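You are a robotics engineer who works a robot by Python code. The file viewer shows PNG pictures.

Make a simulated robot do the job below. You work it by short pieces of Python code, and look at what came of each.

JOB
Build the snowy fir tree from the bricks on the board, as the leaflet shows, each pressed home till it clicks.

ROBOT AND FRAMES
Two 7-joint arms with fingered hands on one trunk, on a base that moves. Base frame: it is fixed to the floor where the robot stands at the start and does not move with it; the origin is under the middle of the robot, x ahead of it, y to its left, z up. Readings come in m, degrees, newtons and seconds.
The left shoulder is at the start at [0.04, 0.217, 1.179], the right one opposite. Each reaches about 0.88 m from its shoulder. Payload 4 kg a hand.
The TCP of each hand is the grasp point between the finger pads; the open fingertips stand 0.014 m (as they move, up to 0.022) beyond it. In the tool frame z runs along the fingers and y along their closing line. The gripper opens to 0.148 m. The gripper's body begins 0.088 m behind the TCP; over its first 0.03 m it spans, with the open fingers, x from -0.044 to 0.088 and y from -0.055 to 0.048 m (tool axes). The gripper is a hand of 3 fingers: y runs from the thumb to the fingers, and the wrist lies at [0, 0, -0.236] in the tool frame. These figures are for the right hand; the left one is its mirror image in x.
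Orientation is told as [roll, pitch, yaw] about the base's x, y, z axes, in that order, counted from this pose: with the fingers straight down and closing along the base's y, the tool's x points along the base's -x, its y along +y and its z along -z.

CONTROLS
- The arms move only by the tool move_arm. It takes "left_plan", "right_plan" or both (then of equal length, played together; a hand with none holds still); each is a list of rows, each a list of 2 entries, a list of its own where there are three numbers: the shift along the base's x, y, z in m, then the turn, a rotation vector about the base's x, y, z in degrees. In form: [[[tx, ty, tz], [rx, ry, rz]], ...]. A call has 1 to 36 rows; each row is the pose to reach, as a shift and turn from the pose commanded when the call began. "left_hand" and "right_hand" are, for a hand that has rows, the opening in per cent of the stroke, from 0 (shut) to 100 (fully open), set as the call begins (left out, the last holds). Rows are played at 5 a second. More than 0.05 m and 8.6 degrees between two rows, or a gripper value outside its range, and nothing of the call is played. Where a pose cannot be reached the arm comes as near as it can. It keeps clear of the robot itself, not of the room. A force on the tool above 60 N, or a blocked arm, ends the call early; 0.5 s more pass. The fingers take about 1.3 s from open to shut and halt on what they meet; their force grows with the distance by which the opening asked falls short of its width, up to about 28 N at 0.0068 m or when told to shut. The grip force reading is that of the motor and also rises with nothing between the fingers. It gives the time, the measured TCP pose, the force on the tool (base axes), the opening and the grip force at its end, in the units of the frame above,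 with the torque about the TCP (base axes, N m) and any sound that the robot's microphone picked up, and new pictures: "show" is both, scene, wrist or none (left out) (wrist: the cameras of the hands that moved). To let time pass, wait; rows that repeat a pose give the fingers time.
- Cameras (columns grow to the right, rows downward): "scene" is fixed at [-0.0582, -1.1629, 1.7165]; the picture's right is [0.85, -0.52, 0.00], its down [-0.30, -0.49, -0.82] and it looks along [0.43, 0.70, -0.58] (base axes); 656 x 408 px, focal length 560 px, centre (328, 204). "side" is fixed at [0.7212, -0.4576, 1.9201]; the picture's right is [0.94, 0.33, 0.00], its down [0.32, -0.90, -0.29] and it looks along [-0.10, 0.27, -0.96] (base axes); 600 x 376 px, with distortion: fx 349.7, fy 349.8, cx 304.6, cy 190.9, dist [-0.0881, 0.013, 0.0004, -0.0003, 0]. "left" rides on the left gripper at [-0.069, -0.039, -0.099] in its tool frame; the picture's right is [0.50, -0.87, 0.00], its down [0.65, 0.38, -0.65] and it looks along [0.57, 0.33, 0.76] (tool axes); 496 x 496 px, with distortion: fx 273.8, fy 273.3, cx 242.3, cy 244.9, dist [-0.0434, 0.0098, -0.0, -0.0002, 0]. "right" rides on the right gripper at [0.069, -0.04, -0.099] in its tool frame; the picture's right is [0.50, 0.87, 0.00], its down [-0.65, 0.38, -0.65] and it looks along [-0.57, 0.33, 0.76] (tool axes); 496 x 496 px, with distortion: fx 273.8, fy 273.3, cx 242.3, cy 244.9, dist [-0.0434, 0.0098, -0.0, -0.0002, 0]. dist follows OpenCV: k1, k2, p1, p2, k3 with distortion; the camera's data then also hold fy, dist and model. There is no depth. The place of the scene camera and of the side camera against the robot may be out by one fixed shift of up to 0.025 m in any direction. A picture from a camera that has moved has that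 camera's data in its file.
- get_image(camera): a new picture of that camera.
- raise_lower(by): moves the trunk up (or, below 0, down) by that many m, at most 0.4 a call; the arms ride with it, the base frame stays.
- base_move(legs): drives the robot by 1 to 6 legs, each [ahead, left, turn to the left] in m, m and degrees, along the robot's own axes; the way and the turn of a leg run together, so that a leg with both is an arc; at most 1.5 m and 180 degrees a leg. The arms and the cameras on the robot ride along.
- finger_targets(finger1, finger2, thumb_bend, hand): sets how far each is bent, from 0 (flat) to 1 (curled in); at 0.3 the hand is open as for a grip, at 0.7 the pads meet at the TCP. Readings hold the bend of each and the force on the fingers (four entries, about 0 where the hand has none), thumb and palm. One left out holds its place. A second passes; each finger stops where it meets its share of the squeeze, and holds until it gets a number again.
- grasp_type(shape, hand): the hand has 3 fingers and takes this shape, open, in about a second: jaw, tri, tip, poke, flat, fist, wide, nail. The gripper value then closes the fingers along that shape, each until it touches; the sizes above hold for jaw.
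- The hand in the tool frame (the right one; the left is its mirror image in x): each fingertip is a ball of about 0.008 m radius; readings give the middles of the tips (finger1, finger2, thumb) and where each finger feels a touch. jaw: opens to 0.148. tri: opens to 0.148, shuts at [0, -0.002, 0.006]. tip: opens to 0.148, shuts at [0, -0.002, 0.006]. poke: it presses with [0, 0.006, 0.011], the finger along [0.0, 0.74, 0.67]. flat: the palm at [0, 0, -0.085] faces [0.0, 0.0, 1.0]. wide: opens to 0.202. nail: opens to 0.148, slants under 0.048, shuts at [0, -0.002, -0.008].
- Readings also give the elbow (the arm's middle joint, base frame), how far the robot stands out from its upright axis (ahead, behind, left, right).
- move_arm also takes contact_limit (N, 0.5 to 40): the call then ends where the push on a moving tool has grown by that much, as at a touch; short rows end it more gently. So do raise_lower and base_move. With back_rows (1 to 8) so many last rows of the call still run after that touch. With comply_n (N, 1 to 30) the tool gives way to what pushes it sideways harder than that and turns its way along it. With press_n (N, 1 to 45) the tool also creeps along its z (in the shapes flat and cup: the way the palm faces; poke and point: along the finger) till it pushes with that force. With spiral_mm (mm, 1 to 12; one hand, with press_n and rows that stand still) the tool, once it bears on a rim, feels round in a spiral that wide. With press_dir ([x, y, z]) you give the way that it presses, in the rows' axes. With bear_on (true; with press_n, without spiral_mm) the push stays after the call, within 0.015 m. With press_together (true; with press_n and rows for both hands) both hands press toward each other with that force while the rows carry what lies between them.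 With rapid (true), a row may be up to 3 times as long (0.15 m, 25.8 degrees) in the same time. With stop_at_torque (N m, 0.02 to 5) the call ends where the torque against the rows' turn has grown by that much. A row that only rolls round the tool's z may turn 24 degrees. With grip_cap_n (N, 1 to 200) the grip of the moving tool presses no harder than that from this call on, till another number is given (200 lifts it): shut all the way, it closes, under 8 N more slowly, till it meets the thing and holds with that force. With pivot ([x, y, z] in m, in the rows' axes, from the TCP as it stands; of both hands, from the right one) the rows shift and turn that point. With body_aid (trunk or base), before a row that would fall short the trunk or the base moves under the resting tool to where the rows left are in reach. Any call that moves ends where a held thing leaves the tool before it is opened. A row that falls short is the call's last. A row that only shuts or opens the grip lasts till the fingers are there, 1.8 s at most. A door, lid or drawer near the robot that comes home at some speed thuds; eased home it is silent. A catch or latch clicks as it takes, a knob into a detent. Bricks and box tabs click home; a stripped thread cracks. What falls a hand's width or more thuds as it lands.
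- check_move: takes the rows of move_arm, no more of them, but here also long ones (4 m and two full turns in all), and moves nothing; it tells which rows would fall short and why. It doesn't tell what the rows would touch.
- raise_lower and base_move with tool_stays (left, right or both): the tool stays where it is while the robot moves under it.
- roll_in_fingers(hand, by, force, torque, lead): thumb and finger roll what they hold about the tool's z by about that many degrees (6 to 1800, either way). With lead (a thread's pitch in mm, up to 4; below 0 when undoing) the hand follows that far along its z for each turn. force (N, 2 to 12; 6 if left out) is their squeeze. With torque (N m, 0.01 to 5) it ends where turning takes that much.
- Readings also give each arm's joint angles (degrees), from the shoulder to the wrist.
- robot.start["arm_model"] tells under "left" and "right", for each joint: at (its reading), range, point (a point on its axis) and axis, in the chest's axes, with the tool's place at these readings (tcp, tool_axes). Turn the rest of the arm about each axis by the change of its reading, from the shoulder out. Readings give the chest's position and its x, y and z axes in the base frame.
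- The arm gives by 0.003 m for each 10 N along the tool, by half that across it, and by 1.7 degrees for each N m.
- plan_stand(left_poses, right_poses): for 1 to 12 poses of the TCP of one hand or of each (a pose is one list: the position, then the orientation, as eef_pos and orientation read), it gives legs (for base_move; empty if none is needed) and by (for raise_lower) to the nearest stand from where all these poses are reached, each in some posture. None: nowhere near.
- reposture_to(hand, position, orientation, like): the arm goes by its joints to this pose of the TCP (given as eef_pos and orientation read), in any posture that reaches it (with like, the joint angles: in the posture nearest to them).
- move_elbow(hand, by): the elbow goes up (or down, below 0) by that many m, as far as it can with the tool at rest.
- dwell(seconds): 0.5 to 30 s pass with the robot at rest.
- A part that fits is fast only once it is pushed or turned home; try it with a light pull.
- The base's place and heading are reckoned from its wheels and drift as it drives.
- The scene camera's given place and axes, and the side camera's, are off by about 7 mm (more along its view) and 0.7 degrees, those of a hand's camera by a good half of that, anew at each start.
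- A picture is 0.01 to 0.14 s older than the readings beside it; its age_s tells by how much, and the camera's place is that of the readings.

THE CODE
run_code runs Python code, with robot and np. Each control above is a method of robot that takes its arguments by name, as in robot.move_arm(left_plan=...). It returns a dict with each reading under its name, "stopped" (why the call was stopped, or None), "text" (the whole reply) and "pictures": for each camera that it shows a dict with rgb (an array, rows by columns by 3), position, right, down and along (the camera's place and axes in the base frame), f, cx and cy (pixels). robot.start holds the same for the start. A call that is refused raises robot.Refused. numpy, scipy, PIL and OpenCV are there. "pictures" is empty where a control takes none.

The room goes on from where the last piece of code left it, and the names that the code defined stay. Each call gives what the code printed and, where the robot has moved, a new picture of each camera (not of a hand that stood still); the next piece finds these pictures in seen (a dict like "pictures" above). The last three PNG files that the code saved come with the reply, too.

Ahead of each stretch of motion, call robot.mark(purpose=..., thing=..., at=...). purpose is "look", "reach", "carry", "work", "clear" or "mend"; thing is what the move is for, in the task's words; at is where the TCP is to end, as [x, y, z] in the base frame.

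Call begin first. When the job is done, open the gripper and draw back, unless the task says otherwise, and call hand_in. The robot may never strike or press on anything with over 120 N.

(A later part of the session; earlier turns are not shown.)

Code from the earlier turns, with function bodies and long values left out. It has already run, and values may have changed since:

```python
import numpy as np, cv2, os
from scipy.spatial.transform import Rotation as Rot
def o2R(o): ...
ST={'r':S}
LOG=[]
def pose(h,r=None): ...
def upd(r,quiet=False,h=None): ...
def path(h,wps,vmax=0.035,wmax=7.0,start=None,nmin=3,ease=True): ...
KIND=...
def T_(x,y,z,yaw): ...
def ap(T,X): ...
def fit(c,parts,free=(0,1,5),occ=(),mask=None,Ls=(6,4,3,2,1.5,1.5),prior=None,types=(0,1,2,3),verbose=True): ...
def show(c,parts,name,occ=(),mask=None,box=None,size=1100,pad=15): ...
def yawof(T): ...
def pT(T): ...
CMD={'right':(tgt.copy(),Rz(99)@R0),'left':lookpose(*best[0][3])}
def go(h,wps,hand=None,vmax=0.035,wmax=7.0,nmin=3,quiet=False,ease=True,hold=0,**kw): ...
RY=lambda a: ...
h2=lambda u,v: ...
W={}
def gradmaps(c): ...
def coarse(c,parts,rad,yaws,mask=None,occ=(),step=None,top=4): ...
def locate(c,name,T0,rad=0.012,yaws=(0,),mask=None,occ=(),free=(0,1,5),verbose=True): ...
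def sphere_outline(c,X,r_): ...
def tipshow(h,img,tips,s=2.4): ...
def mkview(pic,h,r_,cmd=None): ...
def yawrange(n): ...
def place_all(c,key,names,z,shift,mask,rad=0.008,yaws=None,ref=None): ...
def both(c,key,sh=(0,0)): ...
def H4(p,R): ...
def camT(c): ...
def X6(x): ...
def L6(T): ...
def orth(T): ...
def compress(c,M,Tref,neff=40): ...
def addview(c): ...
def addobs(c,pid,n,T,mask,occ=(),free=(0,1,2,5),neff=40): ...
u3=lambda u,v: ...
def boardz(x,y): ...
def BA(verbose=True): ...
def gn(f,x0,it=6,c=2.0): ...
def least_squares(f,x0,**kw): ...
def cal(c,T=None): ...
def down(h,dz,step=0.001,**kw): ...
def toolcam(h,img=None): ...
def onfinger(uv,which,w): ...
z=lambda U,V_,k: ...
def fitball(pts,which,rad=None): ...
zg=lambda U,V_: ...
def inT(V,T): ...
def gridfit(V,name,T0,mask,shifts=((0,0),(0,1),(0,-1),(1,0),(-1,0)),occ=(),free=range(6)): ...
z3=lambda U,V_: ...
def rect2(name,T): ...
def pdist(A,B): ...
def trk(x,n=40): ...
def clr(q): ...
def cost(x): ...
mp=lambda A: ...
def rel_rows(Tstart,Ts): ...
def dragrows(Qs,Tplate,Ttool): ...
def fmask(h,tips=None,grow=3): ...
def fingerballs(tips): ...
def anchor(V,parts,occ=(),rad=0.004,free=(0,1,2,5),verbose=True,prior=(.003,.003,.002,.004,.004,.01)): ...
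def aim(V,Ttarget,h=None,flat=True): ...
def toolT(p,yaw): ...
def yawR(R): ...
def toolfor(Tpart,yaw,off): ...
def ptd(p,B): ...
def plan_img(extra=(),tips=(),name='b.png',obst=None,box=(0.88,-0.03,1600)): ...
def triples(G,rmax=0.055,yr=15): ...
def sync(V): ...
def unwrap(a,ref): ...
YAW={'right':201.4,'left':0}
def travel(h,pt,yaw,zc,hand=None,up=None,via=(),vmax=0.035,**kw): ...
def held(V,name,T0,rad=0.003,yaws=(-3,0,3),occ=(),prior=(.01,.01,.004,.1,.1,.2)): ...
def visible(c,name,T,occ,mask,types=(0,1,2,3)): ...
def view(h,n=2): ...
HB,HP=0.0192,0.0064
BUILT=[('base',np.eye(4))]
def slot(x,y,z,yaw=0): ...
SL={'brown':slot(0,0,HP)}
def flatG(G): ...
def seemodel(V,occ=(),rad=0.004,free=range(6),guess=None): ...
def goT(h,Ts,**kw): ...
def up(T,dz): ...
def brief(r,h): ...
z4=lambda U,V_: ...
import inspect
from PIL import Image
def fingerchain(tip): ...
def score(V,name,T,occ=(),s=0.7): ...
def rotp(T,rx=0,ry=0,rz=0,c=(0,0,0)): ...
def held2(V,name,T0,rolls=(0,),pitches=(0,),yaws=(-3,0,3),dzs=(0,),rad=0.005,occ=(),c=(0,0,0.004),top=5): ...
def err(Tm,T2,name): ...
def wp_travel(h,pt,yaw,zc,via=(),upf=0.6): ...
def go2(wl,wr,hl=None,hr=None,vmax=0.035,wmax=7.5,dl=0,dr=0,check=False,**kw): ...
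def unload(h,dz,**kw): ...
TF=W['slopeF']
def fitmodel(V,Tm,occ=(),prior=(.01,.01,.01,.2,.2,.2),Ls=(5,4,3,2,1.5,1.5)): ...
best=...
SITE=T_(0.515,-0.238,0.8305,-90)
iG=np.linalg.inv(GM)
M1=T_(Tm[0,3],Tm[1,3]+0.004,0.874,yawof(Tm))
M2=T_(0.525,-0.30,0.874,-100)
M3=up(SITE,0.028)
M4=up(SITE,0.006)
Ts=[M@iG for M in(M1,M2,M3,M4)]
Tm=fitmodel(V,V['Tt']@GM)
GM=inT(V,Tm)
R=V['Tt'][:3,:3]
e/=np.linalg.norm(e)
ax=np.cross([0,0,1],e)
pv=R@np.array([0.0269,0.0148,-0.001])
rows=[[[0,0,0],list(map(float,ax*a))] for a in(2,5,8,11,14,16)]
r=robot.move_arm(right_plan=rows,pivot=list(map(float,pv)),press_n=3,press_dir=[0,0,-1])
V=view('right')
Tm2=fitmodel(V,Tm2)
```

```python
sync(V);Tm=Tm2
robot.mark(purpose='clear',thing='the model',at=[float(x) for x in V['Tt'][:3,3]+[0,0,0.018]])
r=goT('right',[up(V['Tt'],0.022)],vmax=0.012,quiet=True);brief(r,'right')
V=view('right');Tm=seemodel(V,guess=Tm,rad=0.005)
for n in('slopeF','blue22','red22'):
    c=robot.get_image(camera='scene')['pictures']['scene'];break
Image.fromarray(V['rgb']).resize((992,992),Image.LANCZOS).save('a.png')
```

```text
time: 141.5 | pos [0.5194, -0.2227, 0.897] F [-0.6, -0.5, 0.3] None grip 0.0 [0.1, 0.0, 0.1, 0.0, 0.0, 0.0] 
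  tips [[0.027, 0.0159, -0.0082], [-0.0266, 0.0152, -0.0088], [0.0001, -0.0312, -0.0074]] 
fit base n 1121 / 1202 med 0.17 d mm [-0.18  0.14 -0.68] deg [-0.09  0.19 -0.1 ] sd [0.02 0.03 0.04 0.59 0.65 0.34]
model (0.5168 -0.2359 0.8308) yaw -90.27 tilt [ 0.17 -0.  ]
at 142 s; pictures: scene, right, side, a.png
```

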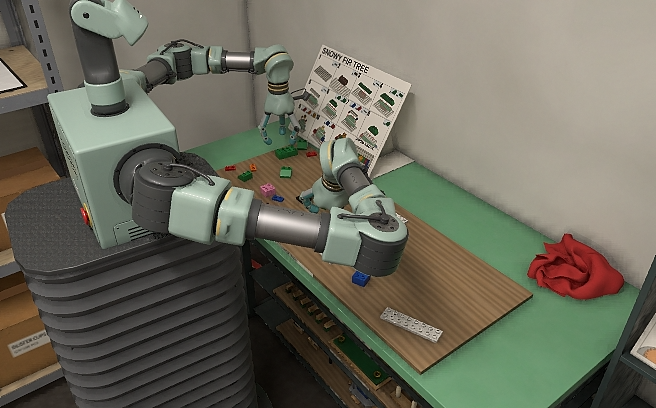

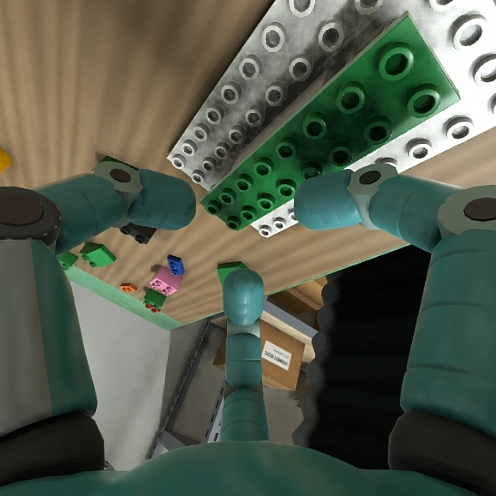

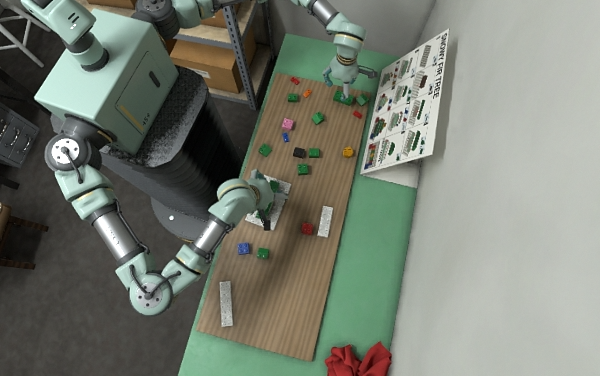

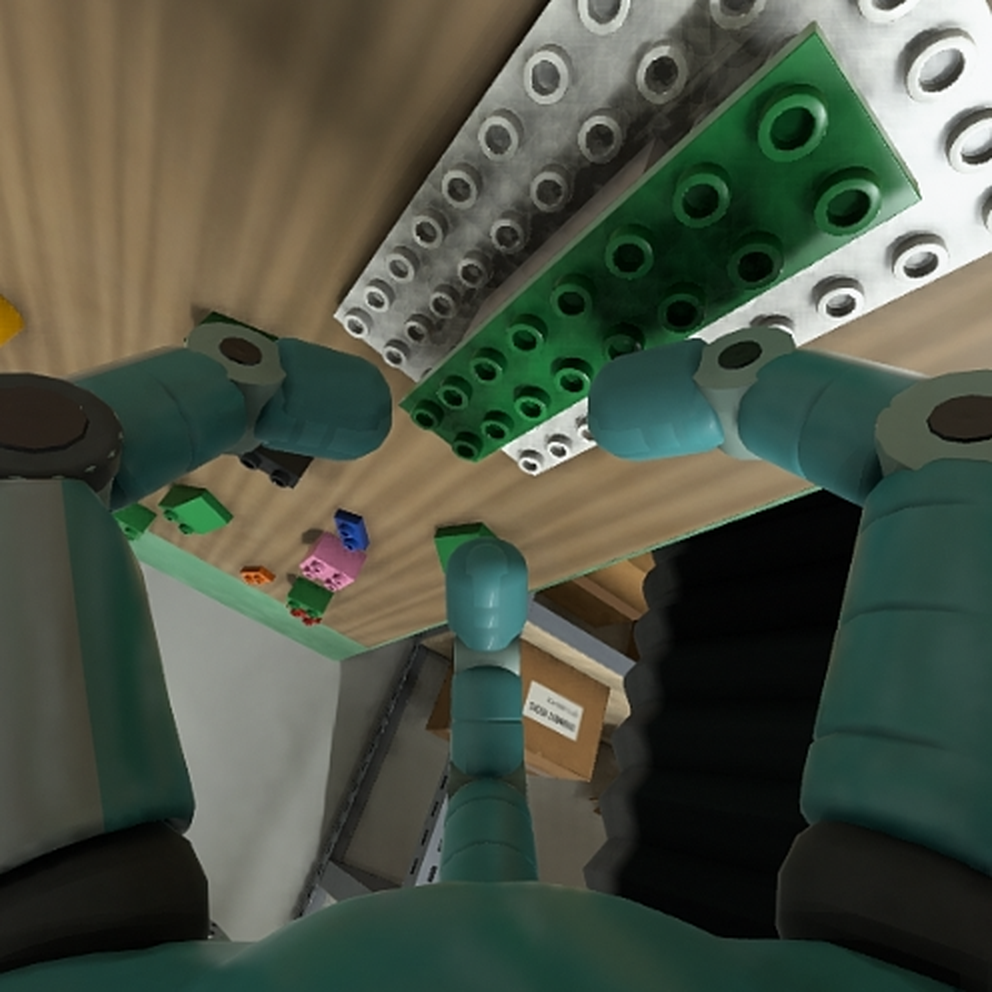

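```python
sync(V);SITE=T_(Tm[0,3],Tm[1,3],0.8305,yawof(Tm))
pr=TF[:3,3]+TF[:3,0]*0.006;pr[2]=0.890
robot.mark(purpose='reach',thing='green slope',at=[float(x) for x in pr])
p0,R0=CMD['right']
r=go('right',[(np.r_[(p0[:2]+pr[:2])/2,0.902],Rot.from_matrix([R0,RY(70)]).mean().as_matrix()),(pr,RY(70))],hand=50,quiet=True,grip_cap_n=200);YAW['right']=70;brief(r,'right')
r=robot.grasp_type(shape='jaw',hand='right');upd(r,True);brief(r,'right')
V=view('right')
T=locate(V,'slopeF',TF,rad=0.008,yaws=(-8,-4,0,4,8),mask=V['mask']);print(pT(T),pT(inT(V,T)),score(V,'slopeF',T))
Tb=locate(V,'blue22',W['blue22'],rad=0.008,yaws=(-4,0,4),mask=V['mask']);print(pT(Tb))
show(V,[('slopeF',T),('blue22',Tb)],'a.png',mask=V['mask'],pad=60);
```

```text
time: 144.6 | pos [0.5584, -0.3865, 0.8893] F [-0.1, 0.0, 0.4] None grip 0.1 [0.1, 0.0, 0.0, 0.0, 0.0, 0.1] 
  tips [[0.0392, 0.0228, 0.0066], [-0.0388, 0.0221, 0.0064], [0.0, -0.0448, 0.0065]] 
time: 145.5 | pos [0.5584, -0.3865, 0.8893] F [0.1, 0.4, -0.2] None grip 0.0 [0.0, 0.1, 0.0, 0.0, 0.0, 0.1] 
  tips [[0.07, 0.0399, 0.0059], [-0.0696, 0.0413, 0.0056], [-0.0005, -0.0817, 0.0071]] 
fit slopeF n 130 / 142 med 0.24 d mm [0.08 0.26 0.  ] deg [0.   0.   0.21] sd [0.06 0.05 3.65]
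(0.5603 -0.3922 0.8305) yaw 100.30 tilt [-0.08  0.08] (0.0238 0.0187 0.0517) yaw -108.14 tilt [-21.31 -10.28] 0.713642777465883
fit blue22 n 167 / 188 med 0.18 d mm [0.02 0.17 0.  ] deg [ 0.    0.   -0.14] sd [0.09 0.06 4.51]
(0.4998 -0.3994 0.8304) yaw 27.46 tilt [-0.08  0.08]
at 145 s; pictures: scene, right, side, a.png
```

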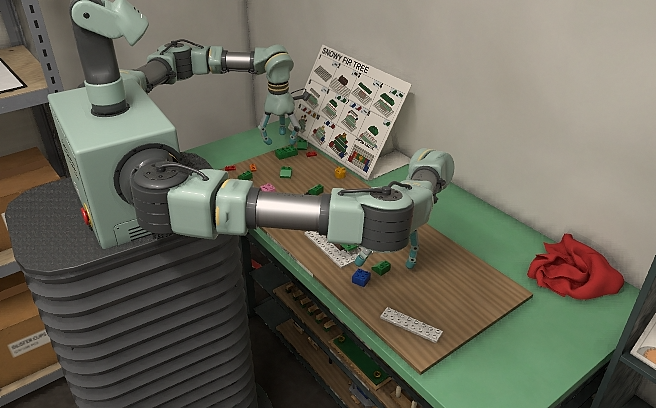

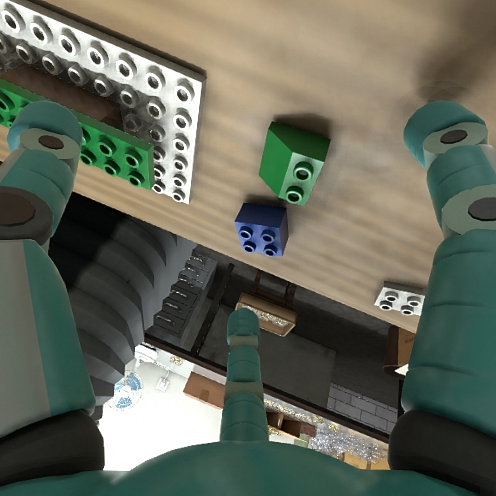

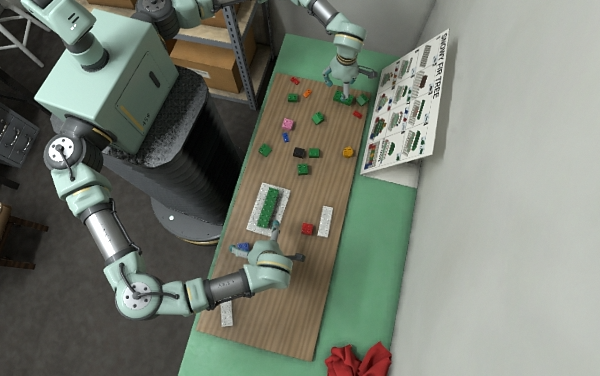

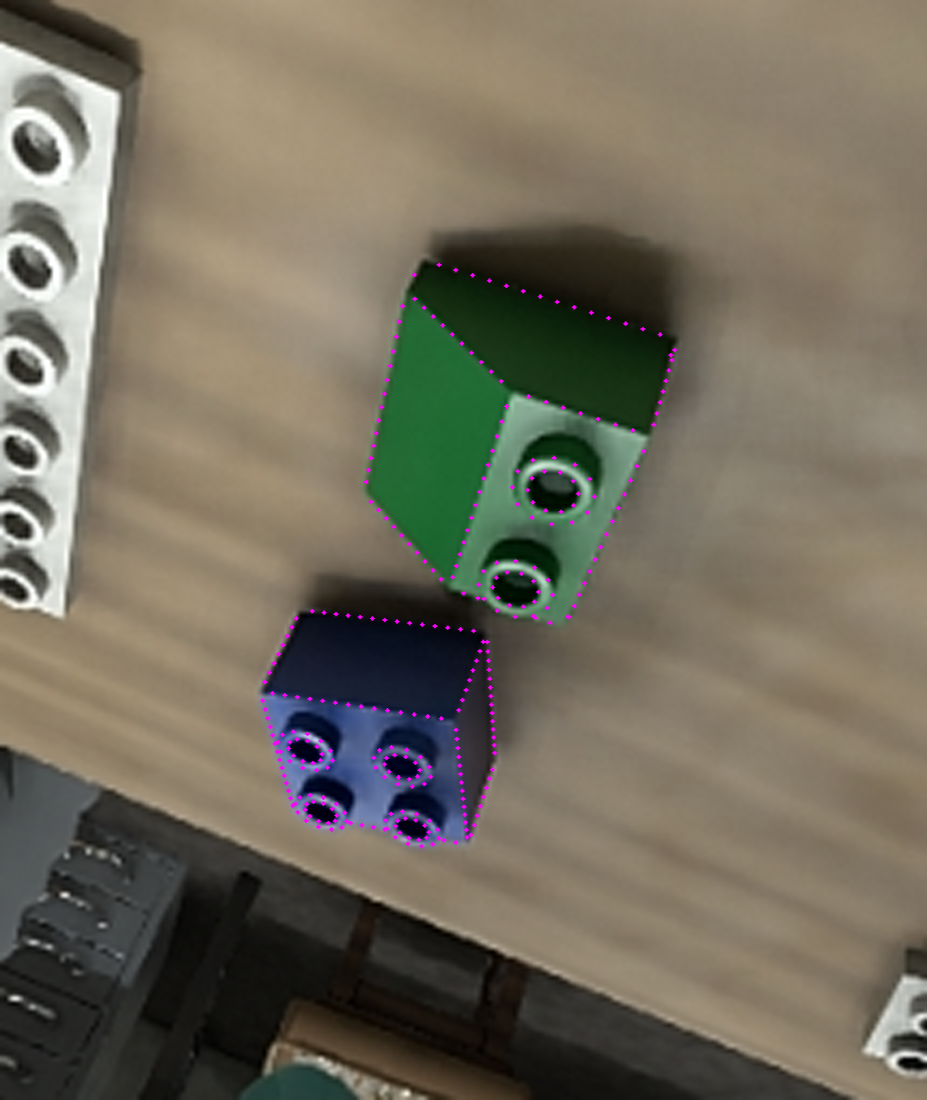

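```python
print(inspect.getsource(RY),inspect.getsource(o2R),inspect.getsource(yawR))
R0=np.diag([-1.,1,-1])
print(RY(0),pose('right'),V['Tt'][:3,:3],ST['r']['right_orientation'],ST['r']['right_joint angles'],ST['r']['text'])
import types
used=set()
for k,f_ in list(globals().items()):
    if isinstance(f_,types.FunctionType) and f_.__globals__ is globals():
        import dis
        def gl(co):
            s={i.argval for i in dis.get_instructions(co) if i.opname=='LOAD_GLOBAL'}
            for c_ in co.co_consts:
                if isinstance(c_,types.CodeType): s|=gl(c_)
            return s
        used|=gl(f_.__code__)
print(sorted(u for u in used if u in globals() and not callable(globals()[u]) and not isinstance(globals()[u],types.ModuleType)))
```

```text
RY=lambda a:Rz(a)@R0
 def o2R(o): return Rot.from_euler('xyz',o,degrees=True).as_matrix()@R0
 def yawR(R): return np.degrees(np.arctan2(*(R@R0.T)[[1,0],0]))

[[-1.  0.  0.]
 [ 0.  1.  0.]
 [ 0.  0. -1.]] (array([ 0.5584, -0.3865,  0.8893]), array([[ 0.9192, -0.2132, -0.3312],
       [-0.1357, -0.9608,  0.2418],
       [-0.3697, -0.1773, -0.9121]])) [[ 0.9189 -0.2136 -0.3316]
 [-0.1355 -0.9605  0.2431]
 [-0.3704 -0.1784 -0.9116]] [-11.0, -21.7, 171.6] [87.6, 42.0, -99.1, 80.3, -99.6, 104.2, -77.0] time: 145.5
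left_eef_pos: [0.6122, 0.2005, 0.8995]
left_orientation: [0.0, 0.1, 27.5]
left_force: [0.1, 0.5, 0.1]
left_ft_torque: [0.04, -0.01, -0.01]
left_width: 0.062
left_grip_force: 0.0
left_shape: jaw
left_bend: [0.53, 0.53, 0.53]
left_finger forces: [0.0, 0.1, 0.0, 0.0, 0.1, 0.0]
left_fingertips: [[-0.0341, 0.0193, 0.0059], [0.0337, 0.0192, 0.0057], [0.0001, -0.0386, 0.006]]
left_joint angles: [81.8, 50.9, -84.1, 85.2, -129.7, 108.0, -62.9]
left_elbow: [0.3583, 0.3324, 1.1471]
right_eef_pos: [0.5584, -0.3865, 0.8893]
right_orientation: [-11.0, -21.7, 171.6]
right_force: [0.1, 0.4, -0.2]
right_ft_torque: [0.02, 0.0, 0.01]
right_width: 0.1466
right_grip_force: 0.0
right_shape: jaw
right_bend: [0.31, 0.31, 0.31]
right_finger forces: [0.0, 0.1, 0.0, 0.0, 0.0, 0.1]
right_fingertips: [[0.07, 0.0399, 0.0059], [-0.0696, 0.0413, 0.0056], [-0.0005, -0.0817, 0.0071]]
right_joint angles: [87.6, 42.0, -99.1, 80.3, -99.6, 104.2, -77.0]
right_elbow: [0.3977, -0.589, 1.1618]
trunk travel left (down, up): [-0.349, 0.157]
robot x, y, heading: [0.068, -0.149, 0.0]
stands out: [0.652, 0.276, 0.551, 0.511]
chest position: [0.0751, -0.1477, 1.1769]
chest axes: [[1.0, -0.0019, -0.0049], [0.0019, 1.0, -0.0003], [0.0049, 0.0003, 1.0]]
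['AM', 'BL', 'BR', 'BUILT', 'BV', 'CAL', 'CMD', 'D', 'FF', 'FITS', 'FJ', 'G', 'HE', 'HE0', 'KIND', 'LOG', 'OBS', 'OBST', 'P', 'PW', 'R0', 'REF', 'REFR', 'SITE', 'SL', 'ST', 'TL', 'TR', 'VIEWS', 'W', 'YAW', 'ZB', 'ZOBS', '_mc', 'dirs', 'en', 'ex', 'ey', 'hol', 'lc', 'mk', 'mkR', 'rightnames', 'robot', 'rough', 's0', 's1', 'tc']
at 145 s; pictures: none, as the robot has not moved
```

```python
AZ={'right':{'finger1':150,'finger2':30,'thumb':270},'left':{'finger1':30,'finger2':150,'thumb':270}}
FN=('finger1','finger2','thumb')
def tipsfor(h,rs):
    out=[]
    for f,r_ in zip(FN,rs):
        a=np.radians(AZ[h][f]);out.append(R0.T@np.array([np.cos(a),np.sin(a),0])*r_*1e-3+[0,0,0.006])
    return np.array(out)
def pdist3(name,T,X):
    t,nx,ny=KIND[name];q=ap(np.linalg.inv(T),X);H=(HP if t=='p' else HB)+0.004
    if t=='r': dd=np.c_[np.hypot(q[:,0],q[:,1])-.016,abs(q[:,2]-H/2)-H/2]
    else: dd=abs(q-[0,0,H/2])-[nx*.008,ny*.008,H/2]
    ds=np.linalg.norm(np.maximum(dd,0),axis=1)+np.minimum(dd.max(1),0)
    if t=='s': ds=np.maximum(ds,(q[:,0]+q[:,2]-HB)/np.sqrt(2)-0.001)
    return ds
def room(h,Tt,rs,parts=None,lim=0.012):
    parts=parts or ([(n,W[n]) for n in LOOSE]+[(n,SITE@t) for n,t in BUILT]);out=[]
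    for f,t in zip(FN,tipsfor(h,rs)):
        B=fingerballs([t]);X=ap(Tt,np.array([b[0] for b in B]));rr=np.array([b[1] for b in B])-0.001
        for n,T in parts:
            ds=(pdist3(n,T,X)-rr).min()
            if ds<lim: out.append((f,n,round(ds*1e3,1)))
    return out
LOOSE=[n for n in W if n not in('base','brown','g28')];print(LOOSE)
bendof=lambda r_:0.3+(82.3-r_)/186
pct=lambda r_:2*(r_-8)/1.48
def pinchT(h,Tp,free,az,xc=0.,zc=0.012,rp=23.7,near=None):
    """tool pose for a two-finger pinch; the free finger lies toward the part's direction az (deg); pinch line xc along it"""
    a=yawof(Tp)+az;psi=unwrap(a-AZ[h][free],YAW[h] if near is None else near);u=np.array([np.cos(np.radians(a)),np.sin(np.radians(a)),0])
    return H4(Tp[:3,3]+u*(xc+rp/2*1e-3)+[0,0,zc+0.006],RY(psi)),psi
W['slopeF']=T;W['blue22']=Tb;sync(V);YAW['right']=171.6
Tgr,psi=pinchT('right',W['slopeF'],'thumb',0,-0.005);print(pT(Tgr),psi,room('right',Tgr,(31,31,31)),room('right',Tgr,(33,33,33)))
robot.mark(purpose='reach',thing='green slope',at=[float(x) for x in Tgr[:3,3]])
Th=up(Tgr,0.027)
r=goT('right',[H4((Th[:3,3]+V['Tt'][:3,3])/2+[0,0,0.006],Rot.from_matrix([Th[:3,:3],V['Tt'][:3,:3]]).mean().as_matrix()),Th],hand=32,quiet=True,wmax=6);YAW['right']=psi;brief(r,'right')
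V=view('right');T=locate(V,'slopeF',W['slopeF'],rad=0.004,yaws=(-2,0,2),mask=V['mask'],free=(0,1,2,5));print(pT(T),pT(inT(V,T)),score(V,'slopeF',T))
show(V,[('slopeF',T)],'a.png',mask=V['mask'],pad=100);
```

```text
['red22', 'blue22', 'slopeF', 'w26', 'red12a', 'orange', 'slopeA', 'slopeB', 'red12b', 'slopeC', 'pink', 'blue12', 'slopeD', 'black', 'slopeE', 'yellow', 'g22', 'g24', 'base0', 'w28']
Traceback (most recent call last):
  File "code101", line 32, in <module>
    Tgr,psi=pinchT('right',W['slopeF'],'thumb',0,-0.005);print(pT(Tgr),psi,room('right',Tgr,(31,31,31)),room('right',Tgr,(33,33,33)))
                                                                           ~~~~^^^^^^^^^^^^^^^^^^^^^^^^
  File "code101", line 21, in room
    ds=(pdist3(n,T,X)-rr).min()
        ~~~~~~^^^^^^^
  File "code101", line 10, in pdist3
    t,nx,ny=KIND[name];q=ap(np.linalg.inv(T),X);H=(HP if t=='p' else HB)+0.004
            ~~~~^^^^^^
KeyError: 'base0'
at 145 s; pictures: none, as the robot has not moved
```

```python
LOOSE.remove('base0')
Tgr,psi=pinchT('right',W['slopeF'],'thumb',0,-0.005);print(pT(Tgr),psi,room('right',Tgr,(31,31,31)),room('right',Tgr,(33,33,33)))
robot.mark(purpose='reach',thing='green slope',at=[float(x) for x in Tgr[:3,3]])
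Th=up(Tgr,0.027)
r=goT('right',[H4((Th[:3,3]+V['Tt'][:3,3])/2+[0,0,0.006],Rot.from_matrix([Th[:3,:3],V['Tt'][:3,:3]]).mean().as_matrix()),Th],hand=32,quiet=True,wmax=6);YAW['right']=psi;brief(r,'right')
V=view('right');T=locate(V,'slopeF',W['slopeF'],rad=0.004,yaws=(-2,0,2),mask=V['mask'],free=(0,1,2,5));print(pT(T),pT(inT(V,T)),score(V,'slopeF',T))
show(V,[('slopeF',T)],'a.png',mask=V['mask'],pad=100);
```

```text
(0.5591 -0.3854 0.8485) yaw 10.30 tilt [0. 0.] 190.3030883875001 [('finger1', 'slopeF', np.float64(1.6)), ('finger2', 'blue22', np.float64(-0.6)), ('finger2', 'slopeF', np.float64(1.5))] [('finger1', 'slopeF', np.float64(3.3)), ('finger2', 'blue22', np.float64(-1.1)), ('finger2', 'slopeF', np.float64(3.3))]
time: 147.7 | pos [0.558, -0.3889, 0.8753] F [0.7, -0.7, 0.0] None grip 0.0 [0.0, 0.1, 0.0, 0.0, 0.0, 0.0] 
  tips [[0.019, 0.0106, 0.0029], [-0.0192, 0.0106, 0.0029], [-0.0002, -0.0284, 0.0034]] 
fit slopeF n 99 / 111 med 0.10 d mm [0.5  0.48 0.43] deg [0.   0.   0.12] sd [0.16 0.14 0.34 4.19]
(0.5599 -0.3934 0.8309) yaw 100.43 tilt [-0.08  0.08] (0.0005 0.0058 0.0463) yaw -89.80 tilt [-0.1   0.55] 0.7396681486412386
at 148 s; pictures: scene, right, side, a.png
```

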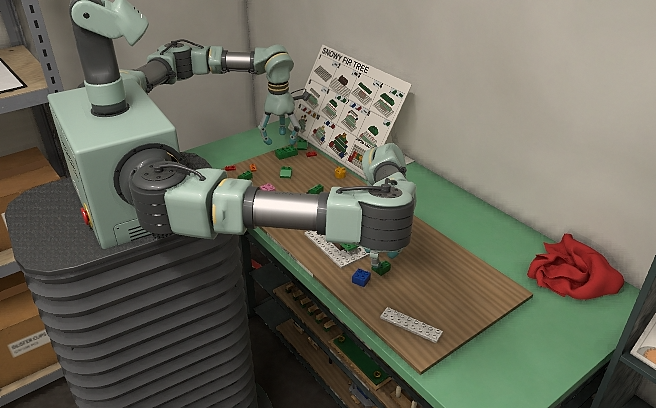

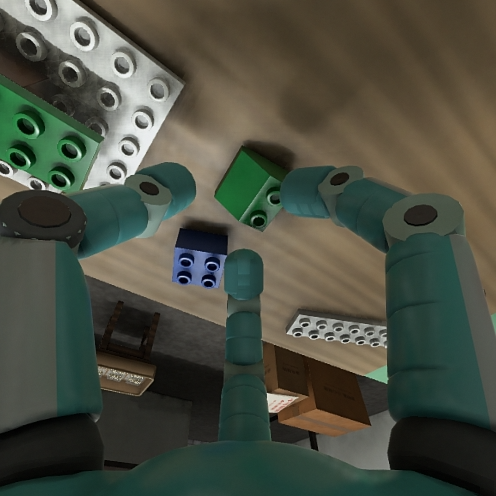

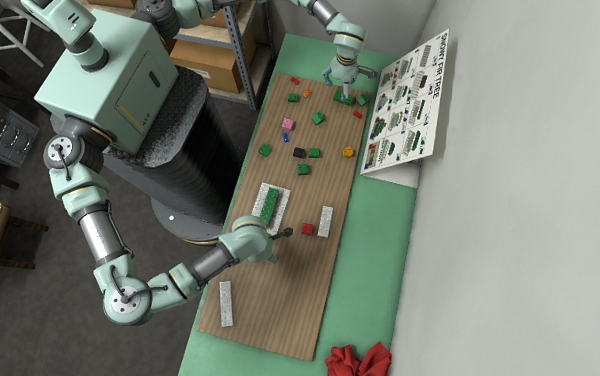

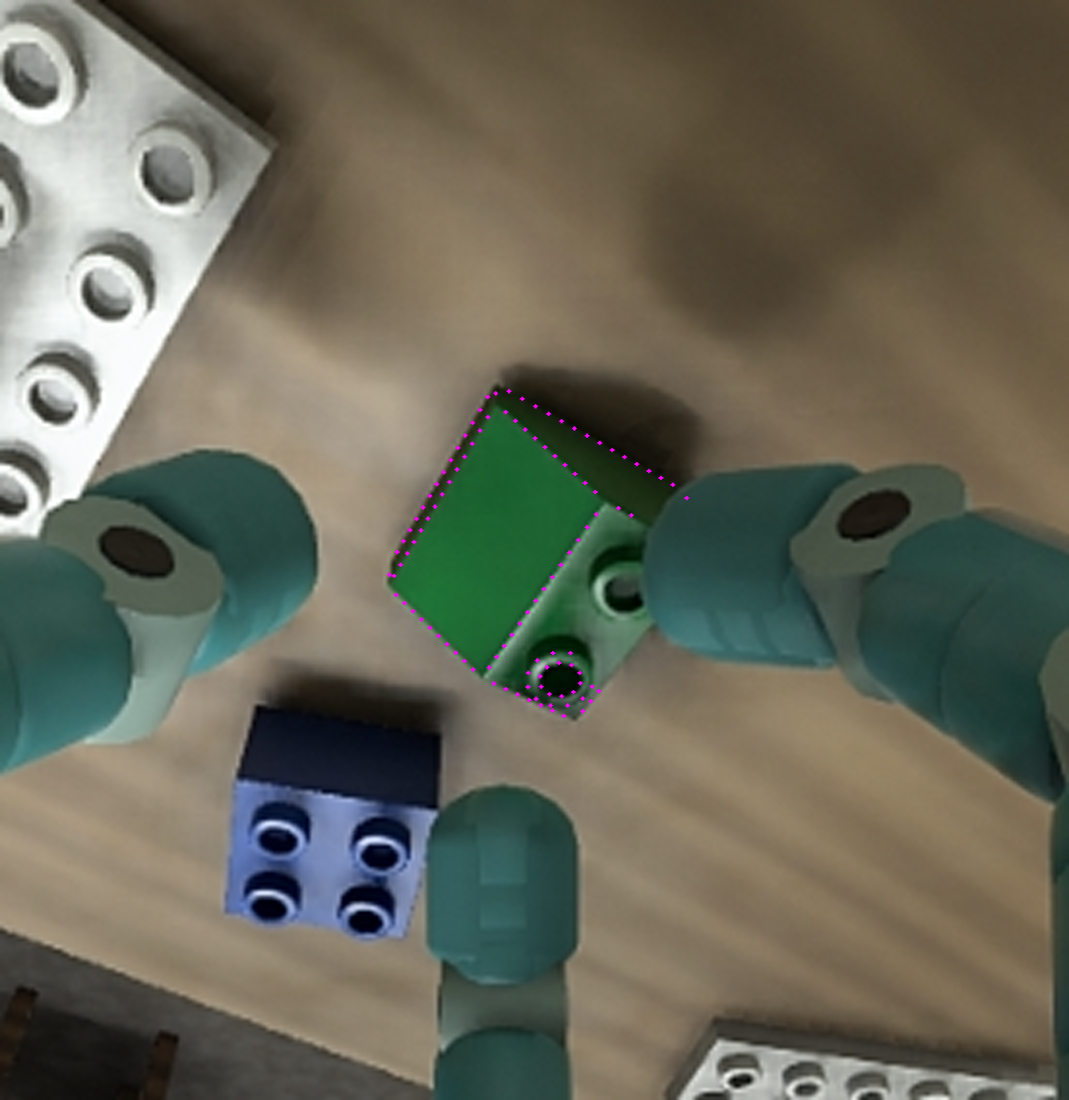

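```python
print(r['right_bend'],r['right_width'],r['right_shape'])
r=robot.dwell(seconds=0.5);upd(r,True);brief(r,'right');print(r['right_bend'],r['right_width'],r['right_shape'])
for q in LOG[-60:]:
    print(q['time'],q['right_shape'],q['right_width'],q['right_bend'],q['right_fingertips'])
```

```text
[0.64, 0.63, 0.57] 0.045 jaw
time: 148.2 | pos [0.5581, -0.3888, 0.8755] F [-0.6, -0.1, 0.2] [-0.21, 0.05, 0.5] grip 0.0 [0.0, 0.1, 0.0, 0.1, 0.0, 0.0] 
  tips [[0.0267, 0.0146, 0.0062], [-0.0267, 0.0159, 0.0064], [0.0002, -0.0311, 0.0064]] 
[0.58, 0.58, 0.58] 0.0464 jaw
31.5 jaw 0.1478 [0.3, 0.3, 0.3] [[0.0708, 0.0412, 0.0068], [-0.0707, 0.0404, 0.0065], [-0.0002, -0.0827, 0.0062]]
32.0 jaw 0.1478 [0.3, 0.3, 0.3] [[0.0708, 0.0412, 0.0068], [-0.0707, 0.0404, 0.0065], [-0.0002, -0.0827, 0.0062]]
33.0 fingers 0.1344 [0.28, 0.28, 0.24] [[0.0727, 0.0426, 0.0054], [-0.0731, 0.0418, 0.0059], [-0.0005, -0.0883, 0.0023]]
34.0 fingers 0.1347 [0.28, 0.3, 0.23] [[0.0727, 0.0426, 0.0054], [-0.0711, 0.0404, 0.0066], [-0.0005, -0.0883, 0.0023]]
34.8 fingers 0.1197 [0.33, 0.33, 0.32] [[0.0667, 0.0372, 0.0061], [-0.0665, 0.0394, 0.0056], [-0.0002, -0.079, 0.006]]
35.8 fingers 0.1174 [0.33, 0.33, 0.33] [[0.066, 0.038, 0.0066], [-0.0661, 0.0388, 0.0065], [0.0001, -0.0755, 0.0058]]
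36.9 fingers 0.1156 [0.33, 0.33, 0.34] [[0.066, 0.038, 0.0066], [-0.0658, 0.039, 0.0056], [0.0, -0.0735, 0.005]]
37.7 fingers 0.113 [0.33, 0.33, 0.35] [[0.066, 0.038, 0.0066], [-0.0658, 0.039, 0.0056], [0.0003, -0.072, 0.0059]]
38.7 fingers 0.1039 [0.33, 0.33, 0.39] [[0.066, 0.038, 0.0066], [-0.0658, 0.039, 0.0056], [0.0012, -0.0611, 0.0054]]
40.0 fingers 0.1038 [0.33, 0.33, 0.39] [[0.0658, 0.0394, 0.0065], [-0.0674, 0.0385, 0.0055], [0.0012, -0.0611, 0.0054]]
41.5 fingers 0.104 [0.33, 0.33, 0.38] [[0.066, 0.0377, 0.0057], [-0.0659, 0.0391, 0.0061], [0.0005, -0.0605, 0.0069]]
43.8 jaw 0.0556 [0.55, 0.55, 0.55] [[0.0318, 0.0176, 0.0057], [-0.0309, 0.0176, 0.0063], [0.0002, -0.0362, 0.0057]]
47.8 jaw 0.0573 [0.55, 0.54, 0.55] [[0.0318, 0.0176, 0.0057], [-0.0319, 0.0194, 0.0053], [-0.0002, -0.0364, 0.0062]]
49.1 jaw 0.0573 [0.55, 0.54, 0.55] [[0.0319, 0.019, 0.0061], [-0.0319, 0.0194, 0.0053], [-0.0002, -0.0364, 0.0062]]
50.0 fingers 0.0783 [0.37, 0.52, 0.55] [[0.0605, 0.0352, 0.0054], [-0.0351, 0.0214, 0.0059], [-0.0004, -0.0363, 0.0059]]
53.0 fingers 0.0797 [0.35, 0.52, 0.55] [[0.0619, 0.0356, 0.0046], [-0.0363, 0.0219, 0.0056], [-0.0004, -0.0363, 0.0059]]
54.2 fingers 0.0791 [0.36, 0.52, 0.55] [[0.0604, 0.0353, 0.0057], [-0.0354, 0.0203, 0.006], [-0.0004, -0.0363, 0.0059]]
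56.7 jaw 0.1416 [0.32, 0.32, 0.32] [[0.0682, 0.0399, 0.006], [-0.0676, 0.0391, 0.0067], [-0.0002, -0.0787, 0.0061]]
59.1 jaw 0.1409 [0.32, 0.32, 0.32] [[0.0679, 0.0391, 0.0065], [-0.0676, 0.0391, 0.0067], [0.0, -0.0777, 0.0056]]
61.7 jaw 0.1409 [0.32, 0.32, 0.32] [[0.0679, 0.0391, 0.0065], [-0.0676, 0.0391, 0.0067], [0.0, -0.0777, 0.0056]]
64.3 jaw 0.1409 [0.32, 0.31, 0.32] [[0.0679, 0.0391, 0.0065], [-0.0701, 0.0403, 0.005], [0.0, -0.0777, 0.0056]]
65.5 jaw 0.141 [0.32, 0.32, 0.32] [[0.0679, 0.0391, 0.0065], [-0.0674, 0.0389, 0.0065], [0.0, -0.0777, 0.0056]]
67.9 jaw 0.0618 [0.53, 0.54, 0.53] [[0.0331, 0.0194, 0.0062], [-0.0333, 0.0191, 0.006], [-0.0002, -0.0398, 0.0055]]
70.4 jaw 0.0614 [0.53, 0.53, 0.54] [[0.0344, 0.0198, 0.0059], [-0.0347, 0.0196, 0.0066], [0.0001, -0.0369, 0.0055]]
74.5 jaw 0.062 [0.53, 0.53, 0.54] [[0.0344, 0.0198, 0.0059], [-0.0327, 0.0199, 0.006], [0.0004, -0.0379, 0.006]]
77.8 jaw 0.0624 [0.53, 0.53, 0.53] [[0.0344, 0.0198, 0.0059], [-0.0335, 0.0195, 0.0063], [-0.0002, -0.0385, 0.0058]]
79.1 jaw 0.0624 [0.53, 0.53, 0.53] [[0.0344, 0.0198, 0.0059], [-0.0335, 0.0195, 0.0063], [-0.0002, -0.0385, 0.0058]]
80.3 jaw 0.0318 [0.73, 0.73, 0.61] [[0.0038, 0.0088, -0.004], [-0.0036, 0.0087, -0.0035], [0.0007, -0.0257, 0.0061]]
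81.8 jaw 0.0624 [0.53, 0.53, 0.53] [[0.0343, 0.0194, 0.006], [-0.034, 0.0191, 0.0055], [0.0008, -0.0387, 0.006]]
82.7 jaw 0.0624 [0.53, 0.53, 0.53] [[0.0343, 0.0194, 0.006], [-0.034, 0.0191, 0.0055], [0.0008, -0.0387, 0.006]]
84.8 fingers 0.031 [0.59, 0.59, 0.62] [[0.0227, 0.016, 0.0067], [-0.0232, 0.0154, 0.0064], [-0.0001, -0.0243, 0.0074]]
89.3 fingers 0.0287 [0.59, 0.59, 0.63] [[0.0233, 0.0142, 0.0055], [-0.0229, 0.0156, 0.007], [0.0002, -0.0219, 0.0065]]
90.7 fingers 0.0287 [0.59, 0.59, 0.63] [[0.0233, 0.0142, 0.0055], [-0.0229, 0.0156, 0.007], [0.0002, -0.0219, 0.0065]]
101.3 fingers 0.0269 [0.6, 0.6, 0.62] [[0.0233, 0.0142, 0.0055], [-0.0231, 0.0145, 0.0056], [0.0002, -0.0219, 0.0065]]
102.5 fingers 0.0268 [0.6, 0.6, 0.62] [[0.0233, 0.0142, 0.0055], [-0.0227, 0.0129, 0.0058], [-0.0001, -0.0211, 0.0061]]
103.8 jaw 0.0057 [0.69, 0.69, 0.69] [[0.0098, 0.0043, 0.0064], [-0.0092, 0.0049, 0.006], [0.0, -0.0095, 0.0064]]
105.9 jaw 0.0048 [0.69, 0.69, 0.69] [[0.0098, 0.0043, 0.0064], [-0.0092, 0.0049, 0.006], [0.0, -0.0095, 0.0064]]
107.3 jaw 0.0058 [0.68, 0.68, 0.68] [[0.0092, 0.0048, 0.0059], [-0.0098, 0.006, 0.0059], [0.0006, -0.0109, 0.0058]]
108.2 nail 0.1381 [0.31, 0.31, 0.33] [[0.0685, 0.0403, 0.0064], [-0.0692, 0.0398, 0.006], [-0.0005, -0.0792, 0.0064]]
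111.0 nail 0.0303 [0.67, 0.67, 0.55] [[0.02, 0.0121, -0.0084], [-0.0204, 0.0123, -0.0086], [-0.0004, -0.0235, -0.0087]]
112.3 nail 0.0519 [0.58, 0.58, 0.43] [[0.0314, 0.0168, -0.0045], [-0.0311, 0.0187, -0.0037], [0.0003, -0.0346, -0.0067]]
113.5 nail 0.0518 [0.58, 0.58, 0.43] [[0.0314, 0.0168, -0.0045], [-0.0307, 0.0173, -0.0044], [0.0003, -0.0346, -0.0067]]
115.6 nail 0.0489 [0.6, 0.6, 0.49] [[0.0279, 0.0155, -0.0088], [-0.0286, 0.016, -0.0084], [-0.0004, -0.0322, -0.0078]]
116.8 nail 0.0353 [0.68, 0.64, 0.51] [[0.0173, 0.0124, -0.008], [-0.0229, 0.0137, -0.0079], [-0.0001, -0.0308, -0.009]]
118.9 nail 0.0233 [0.72, 0.7, 0.55] [[0.012, 0.0066, -0.0093], [-0.0159, 0.0111, -0.0082], [0.0001, -0.023, -0.0078]]
121.5 nail 0.0233 [0.72, 0.69, 0.55] [[0.0127, 0.0081, -0.0091], [-0.0159, 0.0111, -0.0082], [0.0001, -0.023, -0.0078]]
122.8 nail 0.0233 [0.72, 0.69, 0.55] [[0.0127, 0.0081, -0.0091], [-0.0167, 0.011, -0.0085], [0.0001, -0.023, -0.0078]]
123.6 nail 0.0229 [0.72, 0.69, 0.55] [[0.0127, 0.0081, -0.0091], [-0.0167, 0.011, -0.0085], [0.0001, -0.023, -0.0078]]
125.2 nail 0.0249 [0.73, 0.7, 0.55] [[0.0115, 0.0079, -0.0098], [-0.0164, 0.0123, -0.0096], [-0.0001, -0.0222, -0.0078]]
126.6 nail 0.0253 [0.73, 0.7, 0.55] [[0.0107, 0.0081, -0.0111], [-0.0161, 0.0122, -0.0099], [-0.0002, -0.0211, -0.0095]]
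127.4 nail 0.0231 [0.73, 0.7, 0.55] [[0.0115, 0.0065, -0.011], [-0.0159, 0.0108, -0.0087], [-0.0003, -0.0232, -0.0077]]
133.3 nail 0.0464 [0.62, 0.62, 0.51] [[0.0254, 0.0156, -0.0085], [-0.0266, 0.0152, -0.0088], [0.0001, -0.0312, -0.0074]]
137.2 nail 0.0466 [0.62, 0.62, 0.51] [[0.0269, 0.0148, -0.0085], [-0.0266, 0.0152, -0.0088], [0.0001, -0.0312, -0.0074]]
138.3 nail 0.0468 [0.63, 0.62, 0.51] [[0.026, 0.0143, -0.0097], [-0.0266, 0.0152, -0.0088], [0.0001, -0.0312, -0.0074]]
140.2 nail 0.0461 [0.64, 0.62, 0.51] [[0.0244, 0.0139, -0.0088], [-0.0266, 0.0152, -0.0088], [0.0001, -0.0312, -0.0074]]
141.5 nail 0.0472 [0.61, 0.62, 0.5] [[0.027, 0.0159, -0.0082], [-0.0266, 0.0152, -0.0088], [0.0001, -0.0312, -0.0074]]
144.6 nail 0.0743 [0.5, 0.5, 0.5] [[0.0392, 0.0228, 0.0066], [-0.0388, 0.0221, 0.0064], [0.0, -0.0448, 0.0065]]
145.5 jaw 0.1466 [0.31, 0.31, 0.31] [[0.07, 0.0399, 0.0059], [-0.0696, 0.0413, 0.0056], [-0.0005, -0.0817, 0.0071]]
147.7 jaw 0.045 [0.64, 0.63, 0.57] [[0.019, 0.0106, 0.0029], [-0.0192, 0.0106, 0.0029], [-0.0002, -0.0284, 0.0034]]
148.2 jaw 0.0464 [0.58, 0.58, 0.58] [[0.0267, 0.0146, 0.0062], [-0.0267, 0.0159, 0.0064], [0.0002, -0.0311, 0.0064]]
at 148 s; pictures: scene, side
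```

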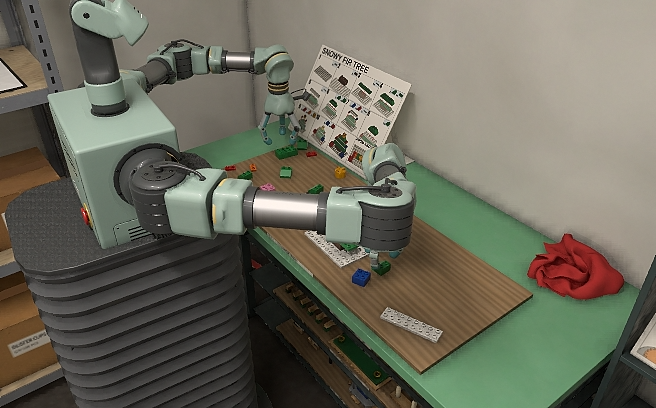

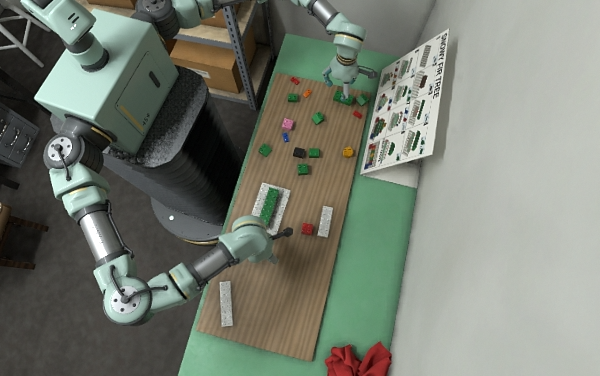

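```python
sync(V)
Tgr,psi=pinchT('right',T,'thumb',0,-0.003,zc=0.013);Tgr[:3,3]+=T[:3,1]*-0.0006
print(room('right',Tgr,(31,31,31),[('slopeF',T),('blue22',W['blue22'])]))
robot.mark(purpose='reach',thing='green slope',at=[float(x) for x in Tgr[:3,3]])
r=goT('right',[up(Tgr,0.016),Tgr],vmax=0.012,quiet=True);brief(r,'right')
V=view('right');T=locate(V,'slopeF',T,rad=0.003,yaws=(-2,0,2),mask=V['mask'],free=(0,1,2,5));print(pT(T),pT(inT(V,T)),score(V,'slopeF',T))
print((ap(np.linalg.inv(inT(V,T)),np.array(r['right_fingertips']))*1e3).round(1))
show(V,[('slopeF',T)],'a.png',mask=V['mask'],pad=100);
```

```text
[('finger1', 'slopeF', np.float64(2.2)), ('finger2', 'slopeF', np.float64(0.9)), ('finger2', 'blue22', np.float64(-0.7))]
time: 149.7 | pos [0.5568, -0.3861, 0.8491] F [-0.8, 0.0, 0.6] None grip 0.1 [0.0, 0.0, 0.0, 0.1, 0.0, 0.0] 
  tips [[0.0267, 0.016, 0.0058], [-0.0267, 0.0159, 0.0064], [0.0003, -0.0319, 0.0058]] 
fit slopeF n 131 / 142 med 0.18 d mm [ 0.39  0.13 -0.05] deg [ 0.    0.   -0.33] sd [0.12 0.12 0.22 3.43]
(0.5615 -0.3928 0.8309) yaw 100.10 tilt [-0.08  0.08] (0.0001 0.0095 0.0179) yaw -89.59 tilt [-0.07 -0.43] 0.7064760552845387
[[ -6.4 -26.7  12. ]
 [ -6.7  26.7  11.5]
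 [ 41.3   0.1  12.4]]
at 150 s; pictures: scene, right, side, a.png
```

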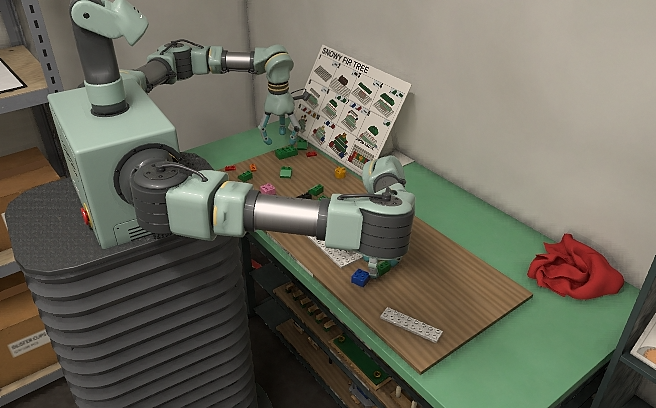

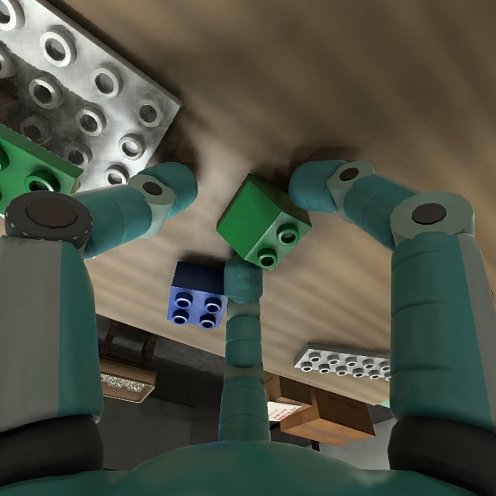

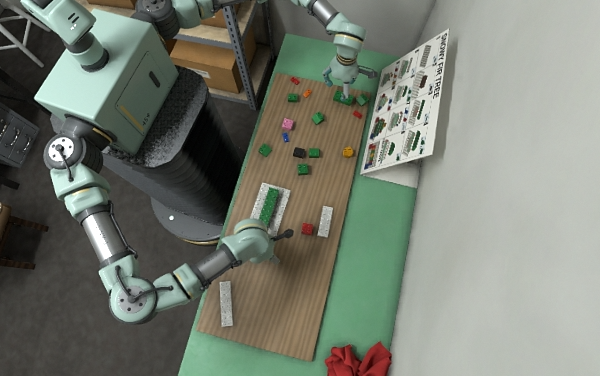

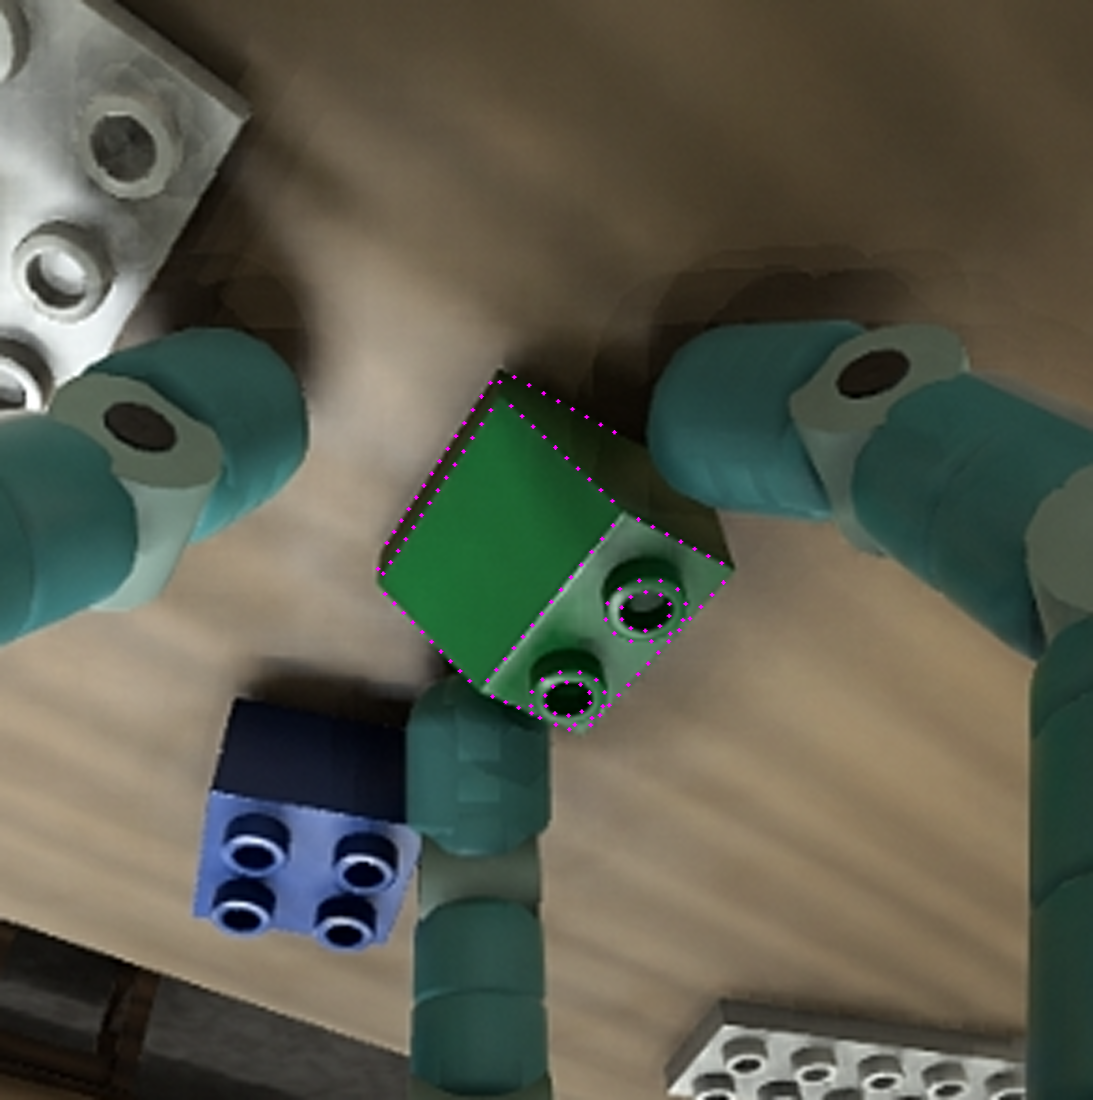

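```python
sync(V)
r=robot.finger_targets(finger1=0.625,finger2=0.625,hand='right');upd(r,True);brief(r,'right');print(r['right_bend'])
V=view('right');T2,G=held2(V,'slopeF',T,pitches=(-6,0,6),rad=0.004)
show(V,[('slopeF',T2)],'a.png',mask=V['mask'],pad=60);
```

```text
time: 150.8 | pos [0.5572, -0.3882, 0.8485] F [-0.2, 0.1, 1.4] [-0.06, -0.16, 1.4] grip 0.1 [0.1, 0.1, 0.1, 0.1, 0.0, 0.1] 
  tips [[0.0221, 0.0116, 0.0058], [-0.0218, 0.0119, 0.0061], [0.0003, -0.0319, 0.0058]] 
[0.61, 0.61, 0.58]
[np.float64(0.71), np.float64(0.71), np.float64(0.71)]
slopeF (0.5589 -0.3918 0.8304) yaw 100.83 tilt [-0.47  0.02] | in tool (-0.0012 0.0087 0.0186) yaw -90.25 tilt [-0.43 -0.41]
tips on part [[-3.1, -23.3, 12.6], [-3.2, 20.6, 12.6], [40.5, -1.7, 13.1]]
at 151 s; pictures: scene, right, side, a.png
```

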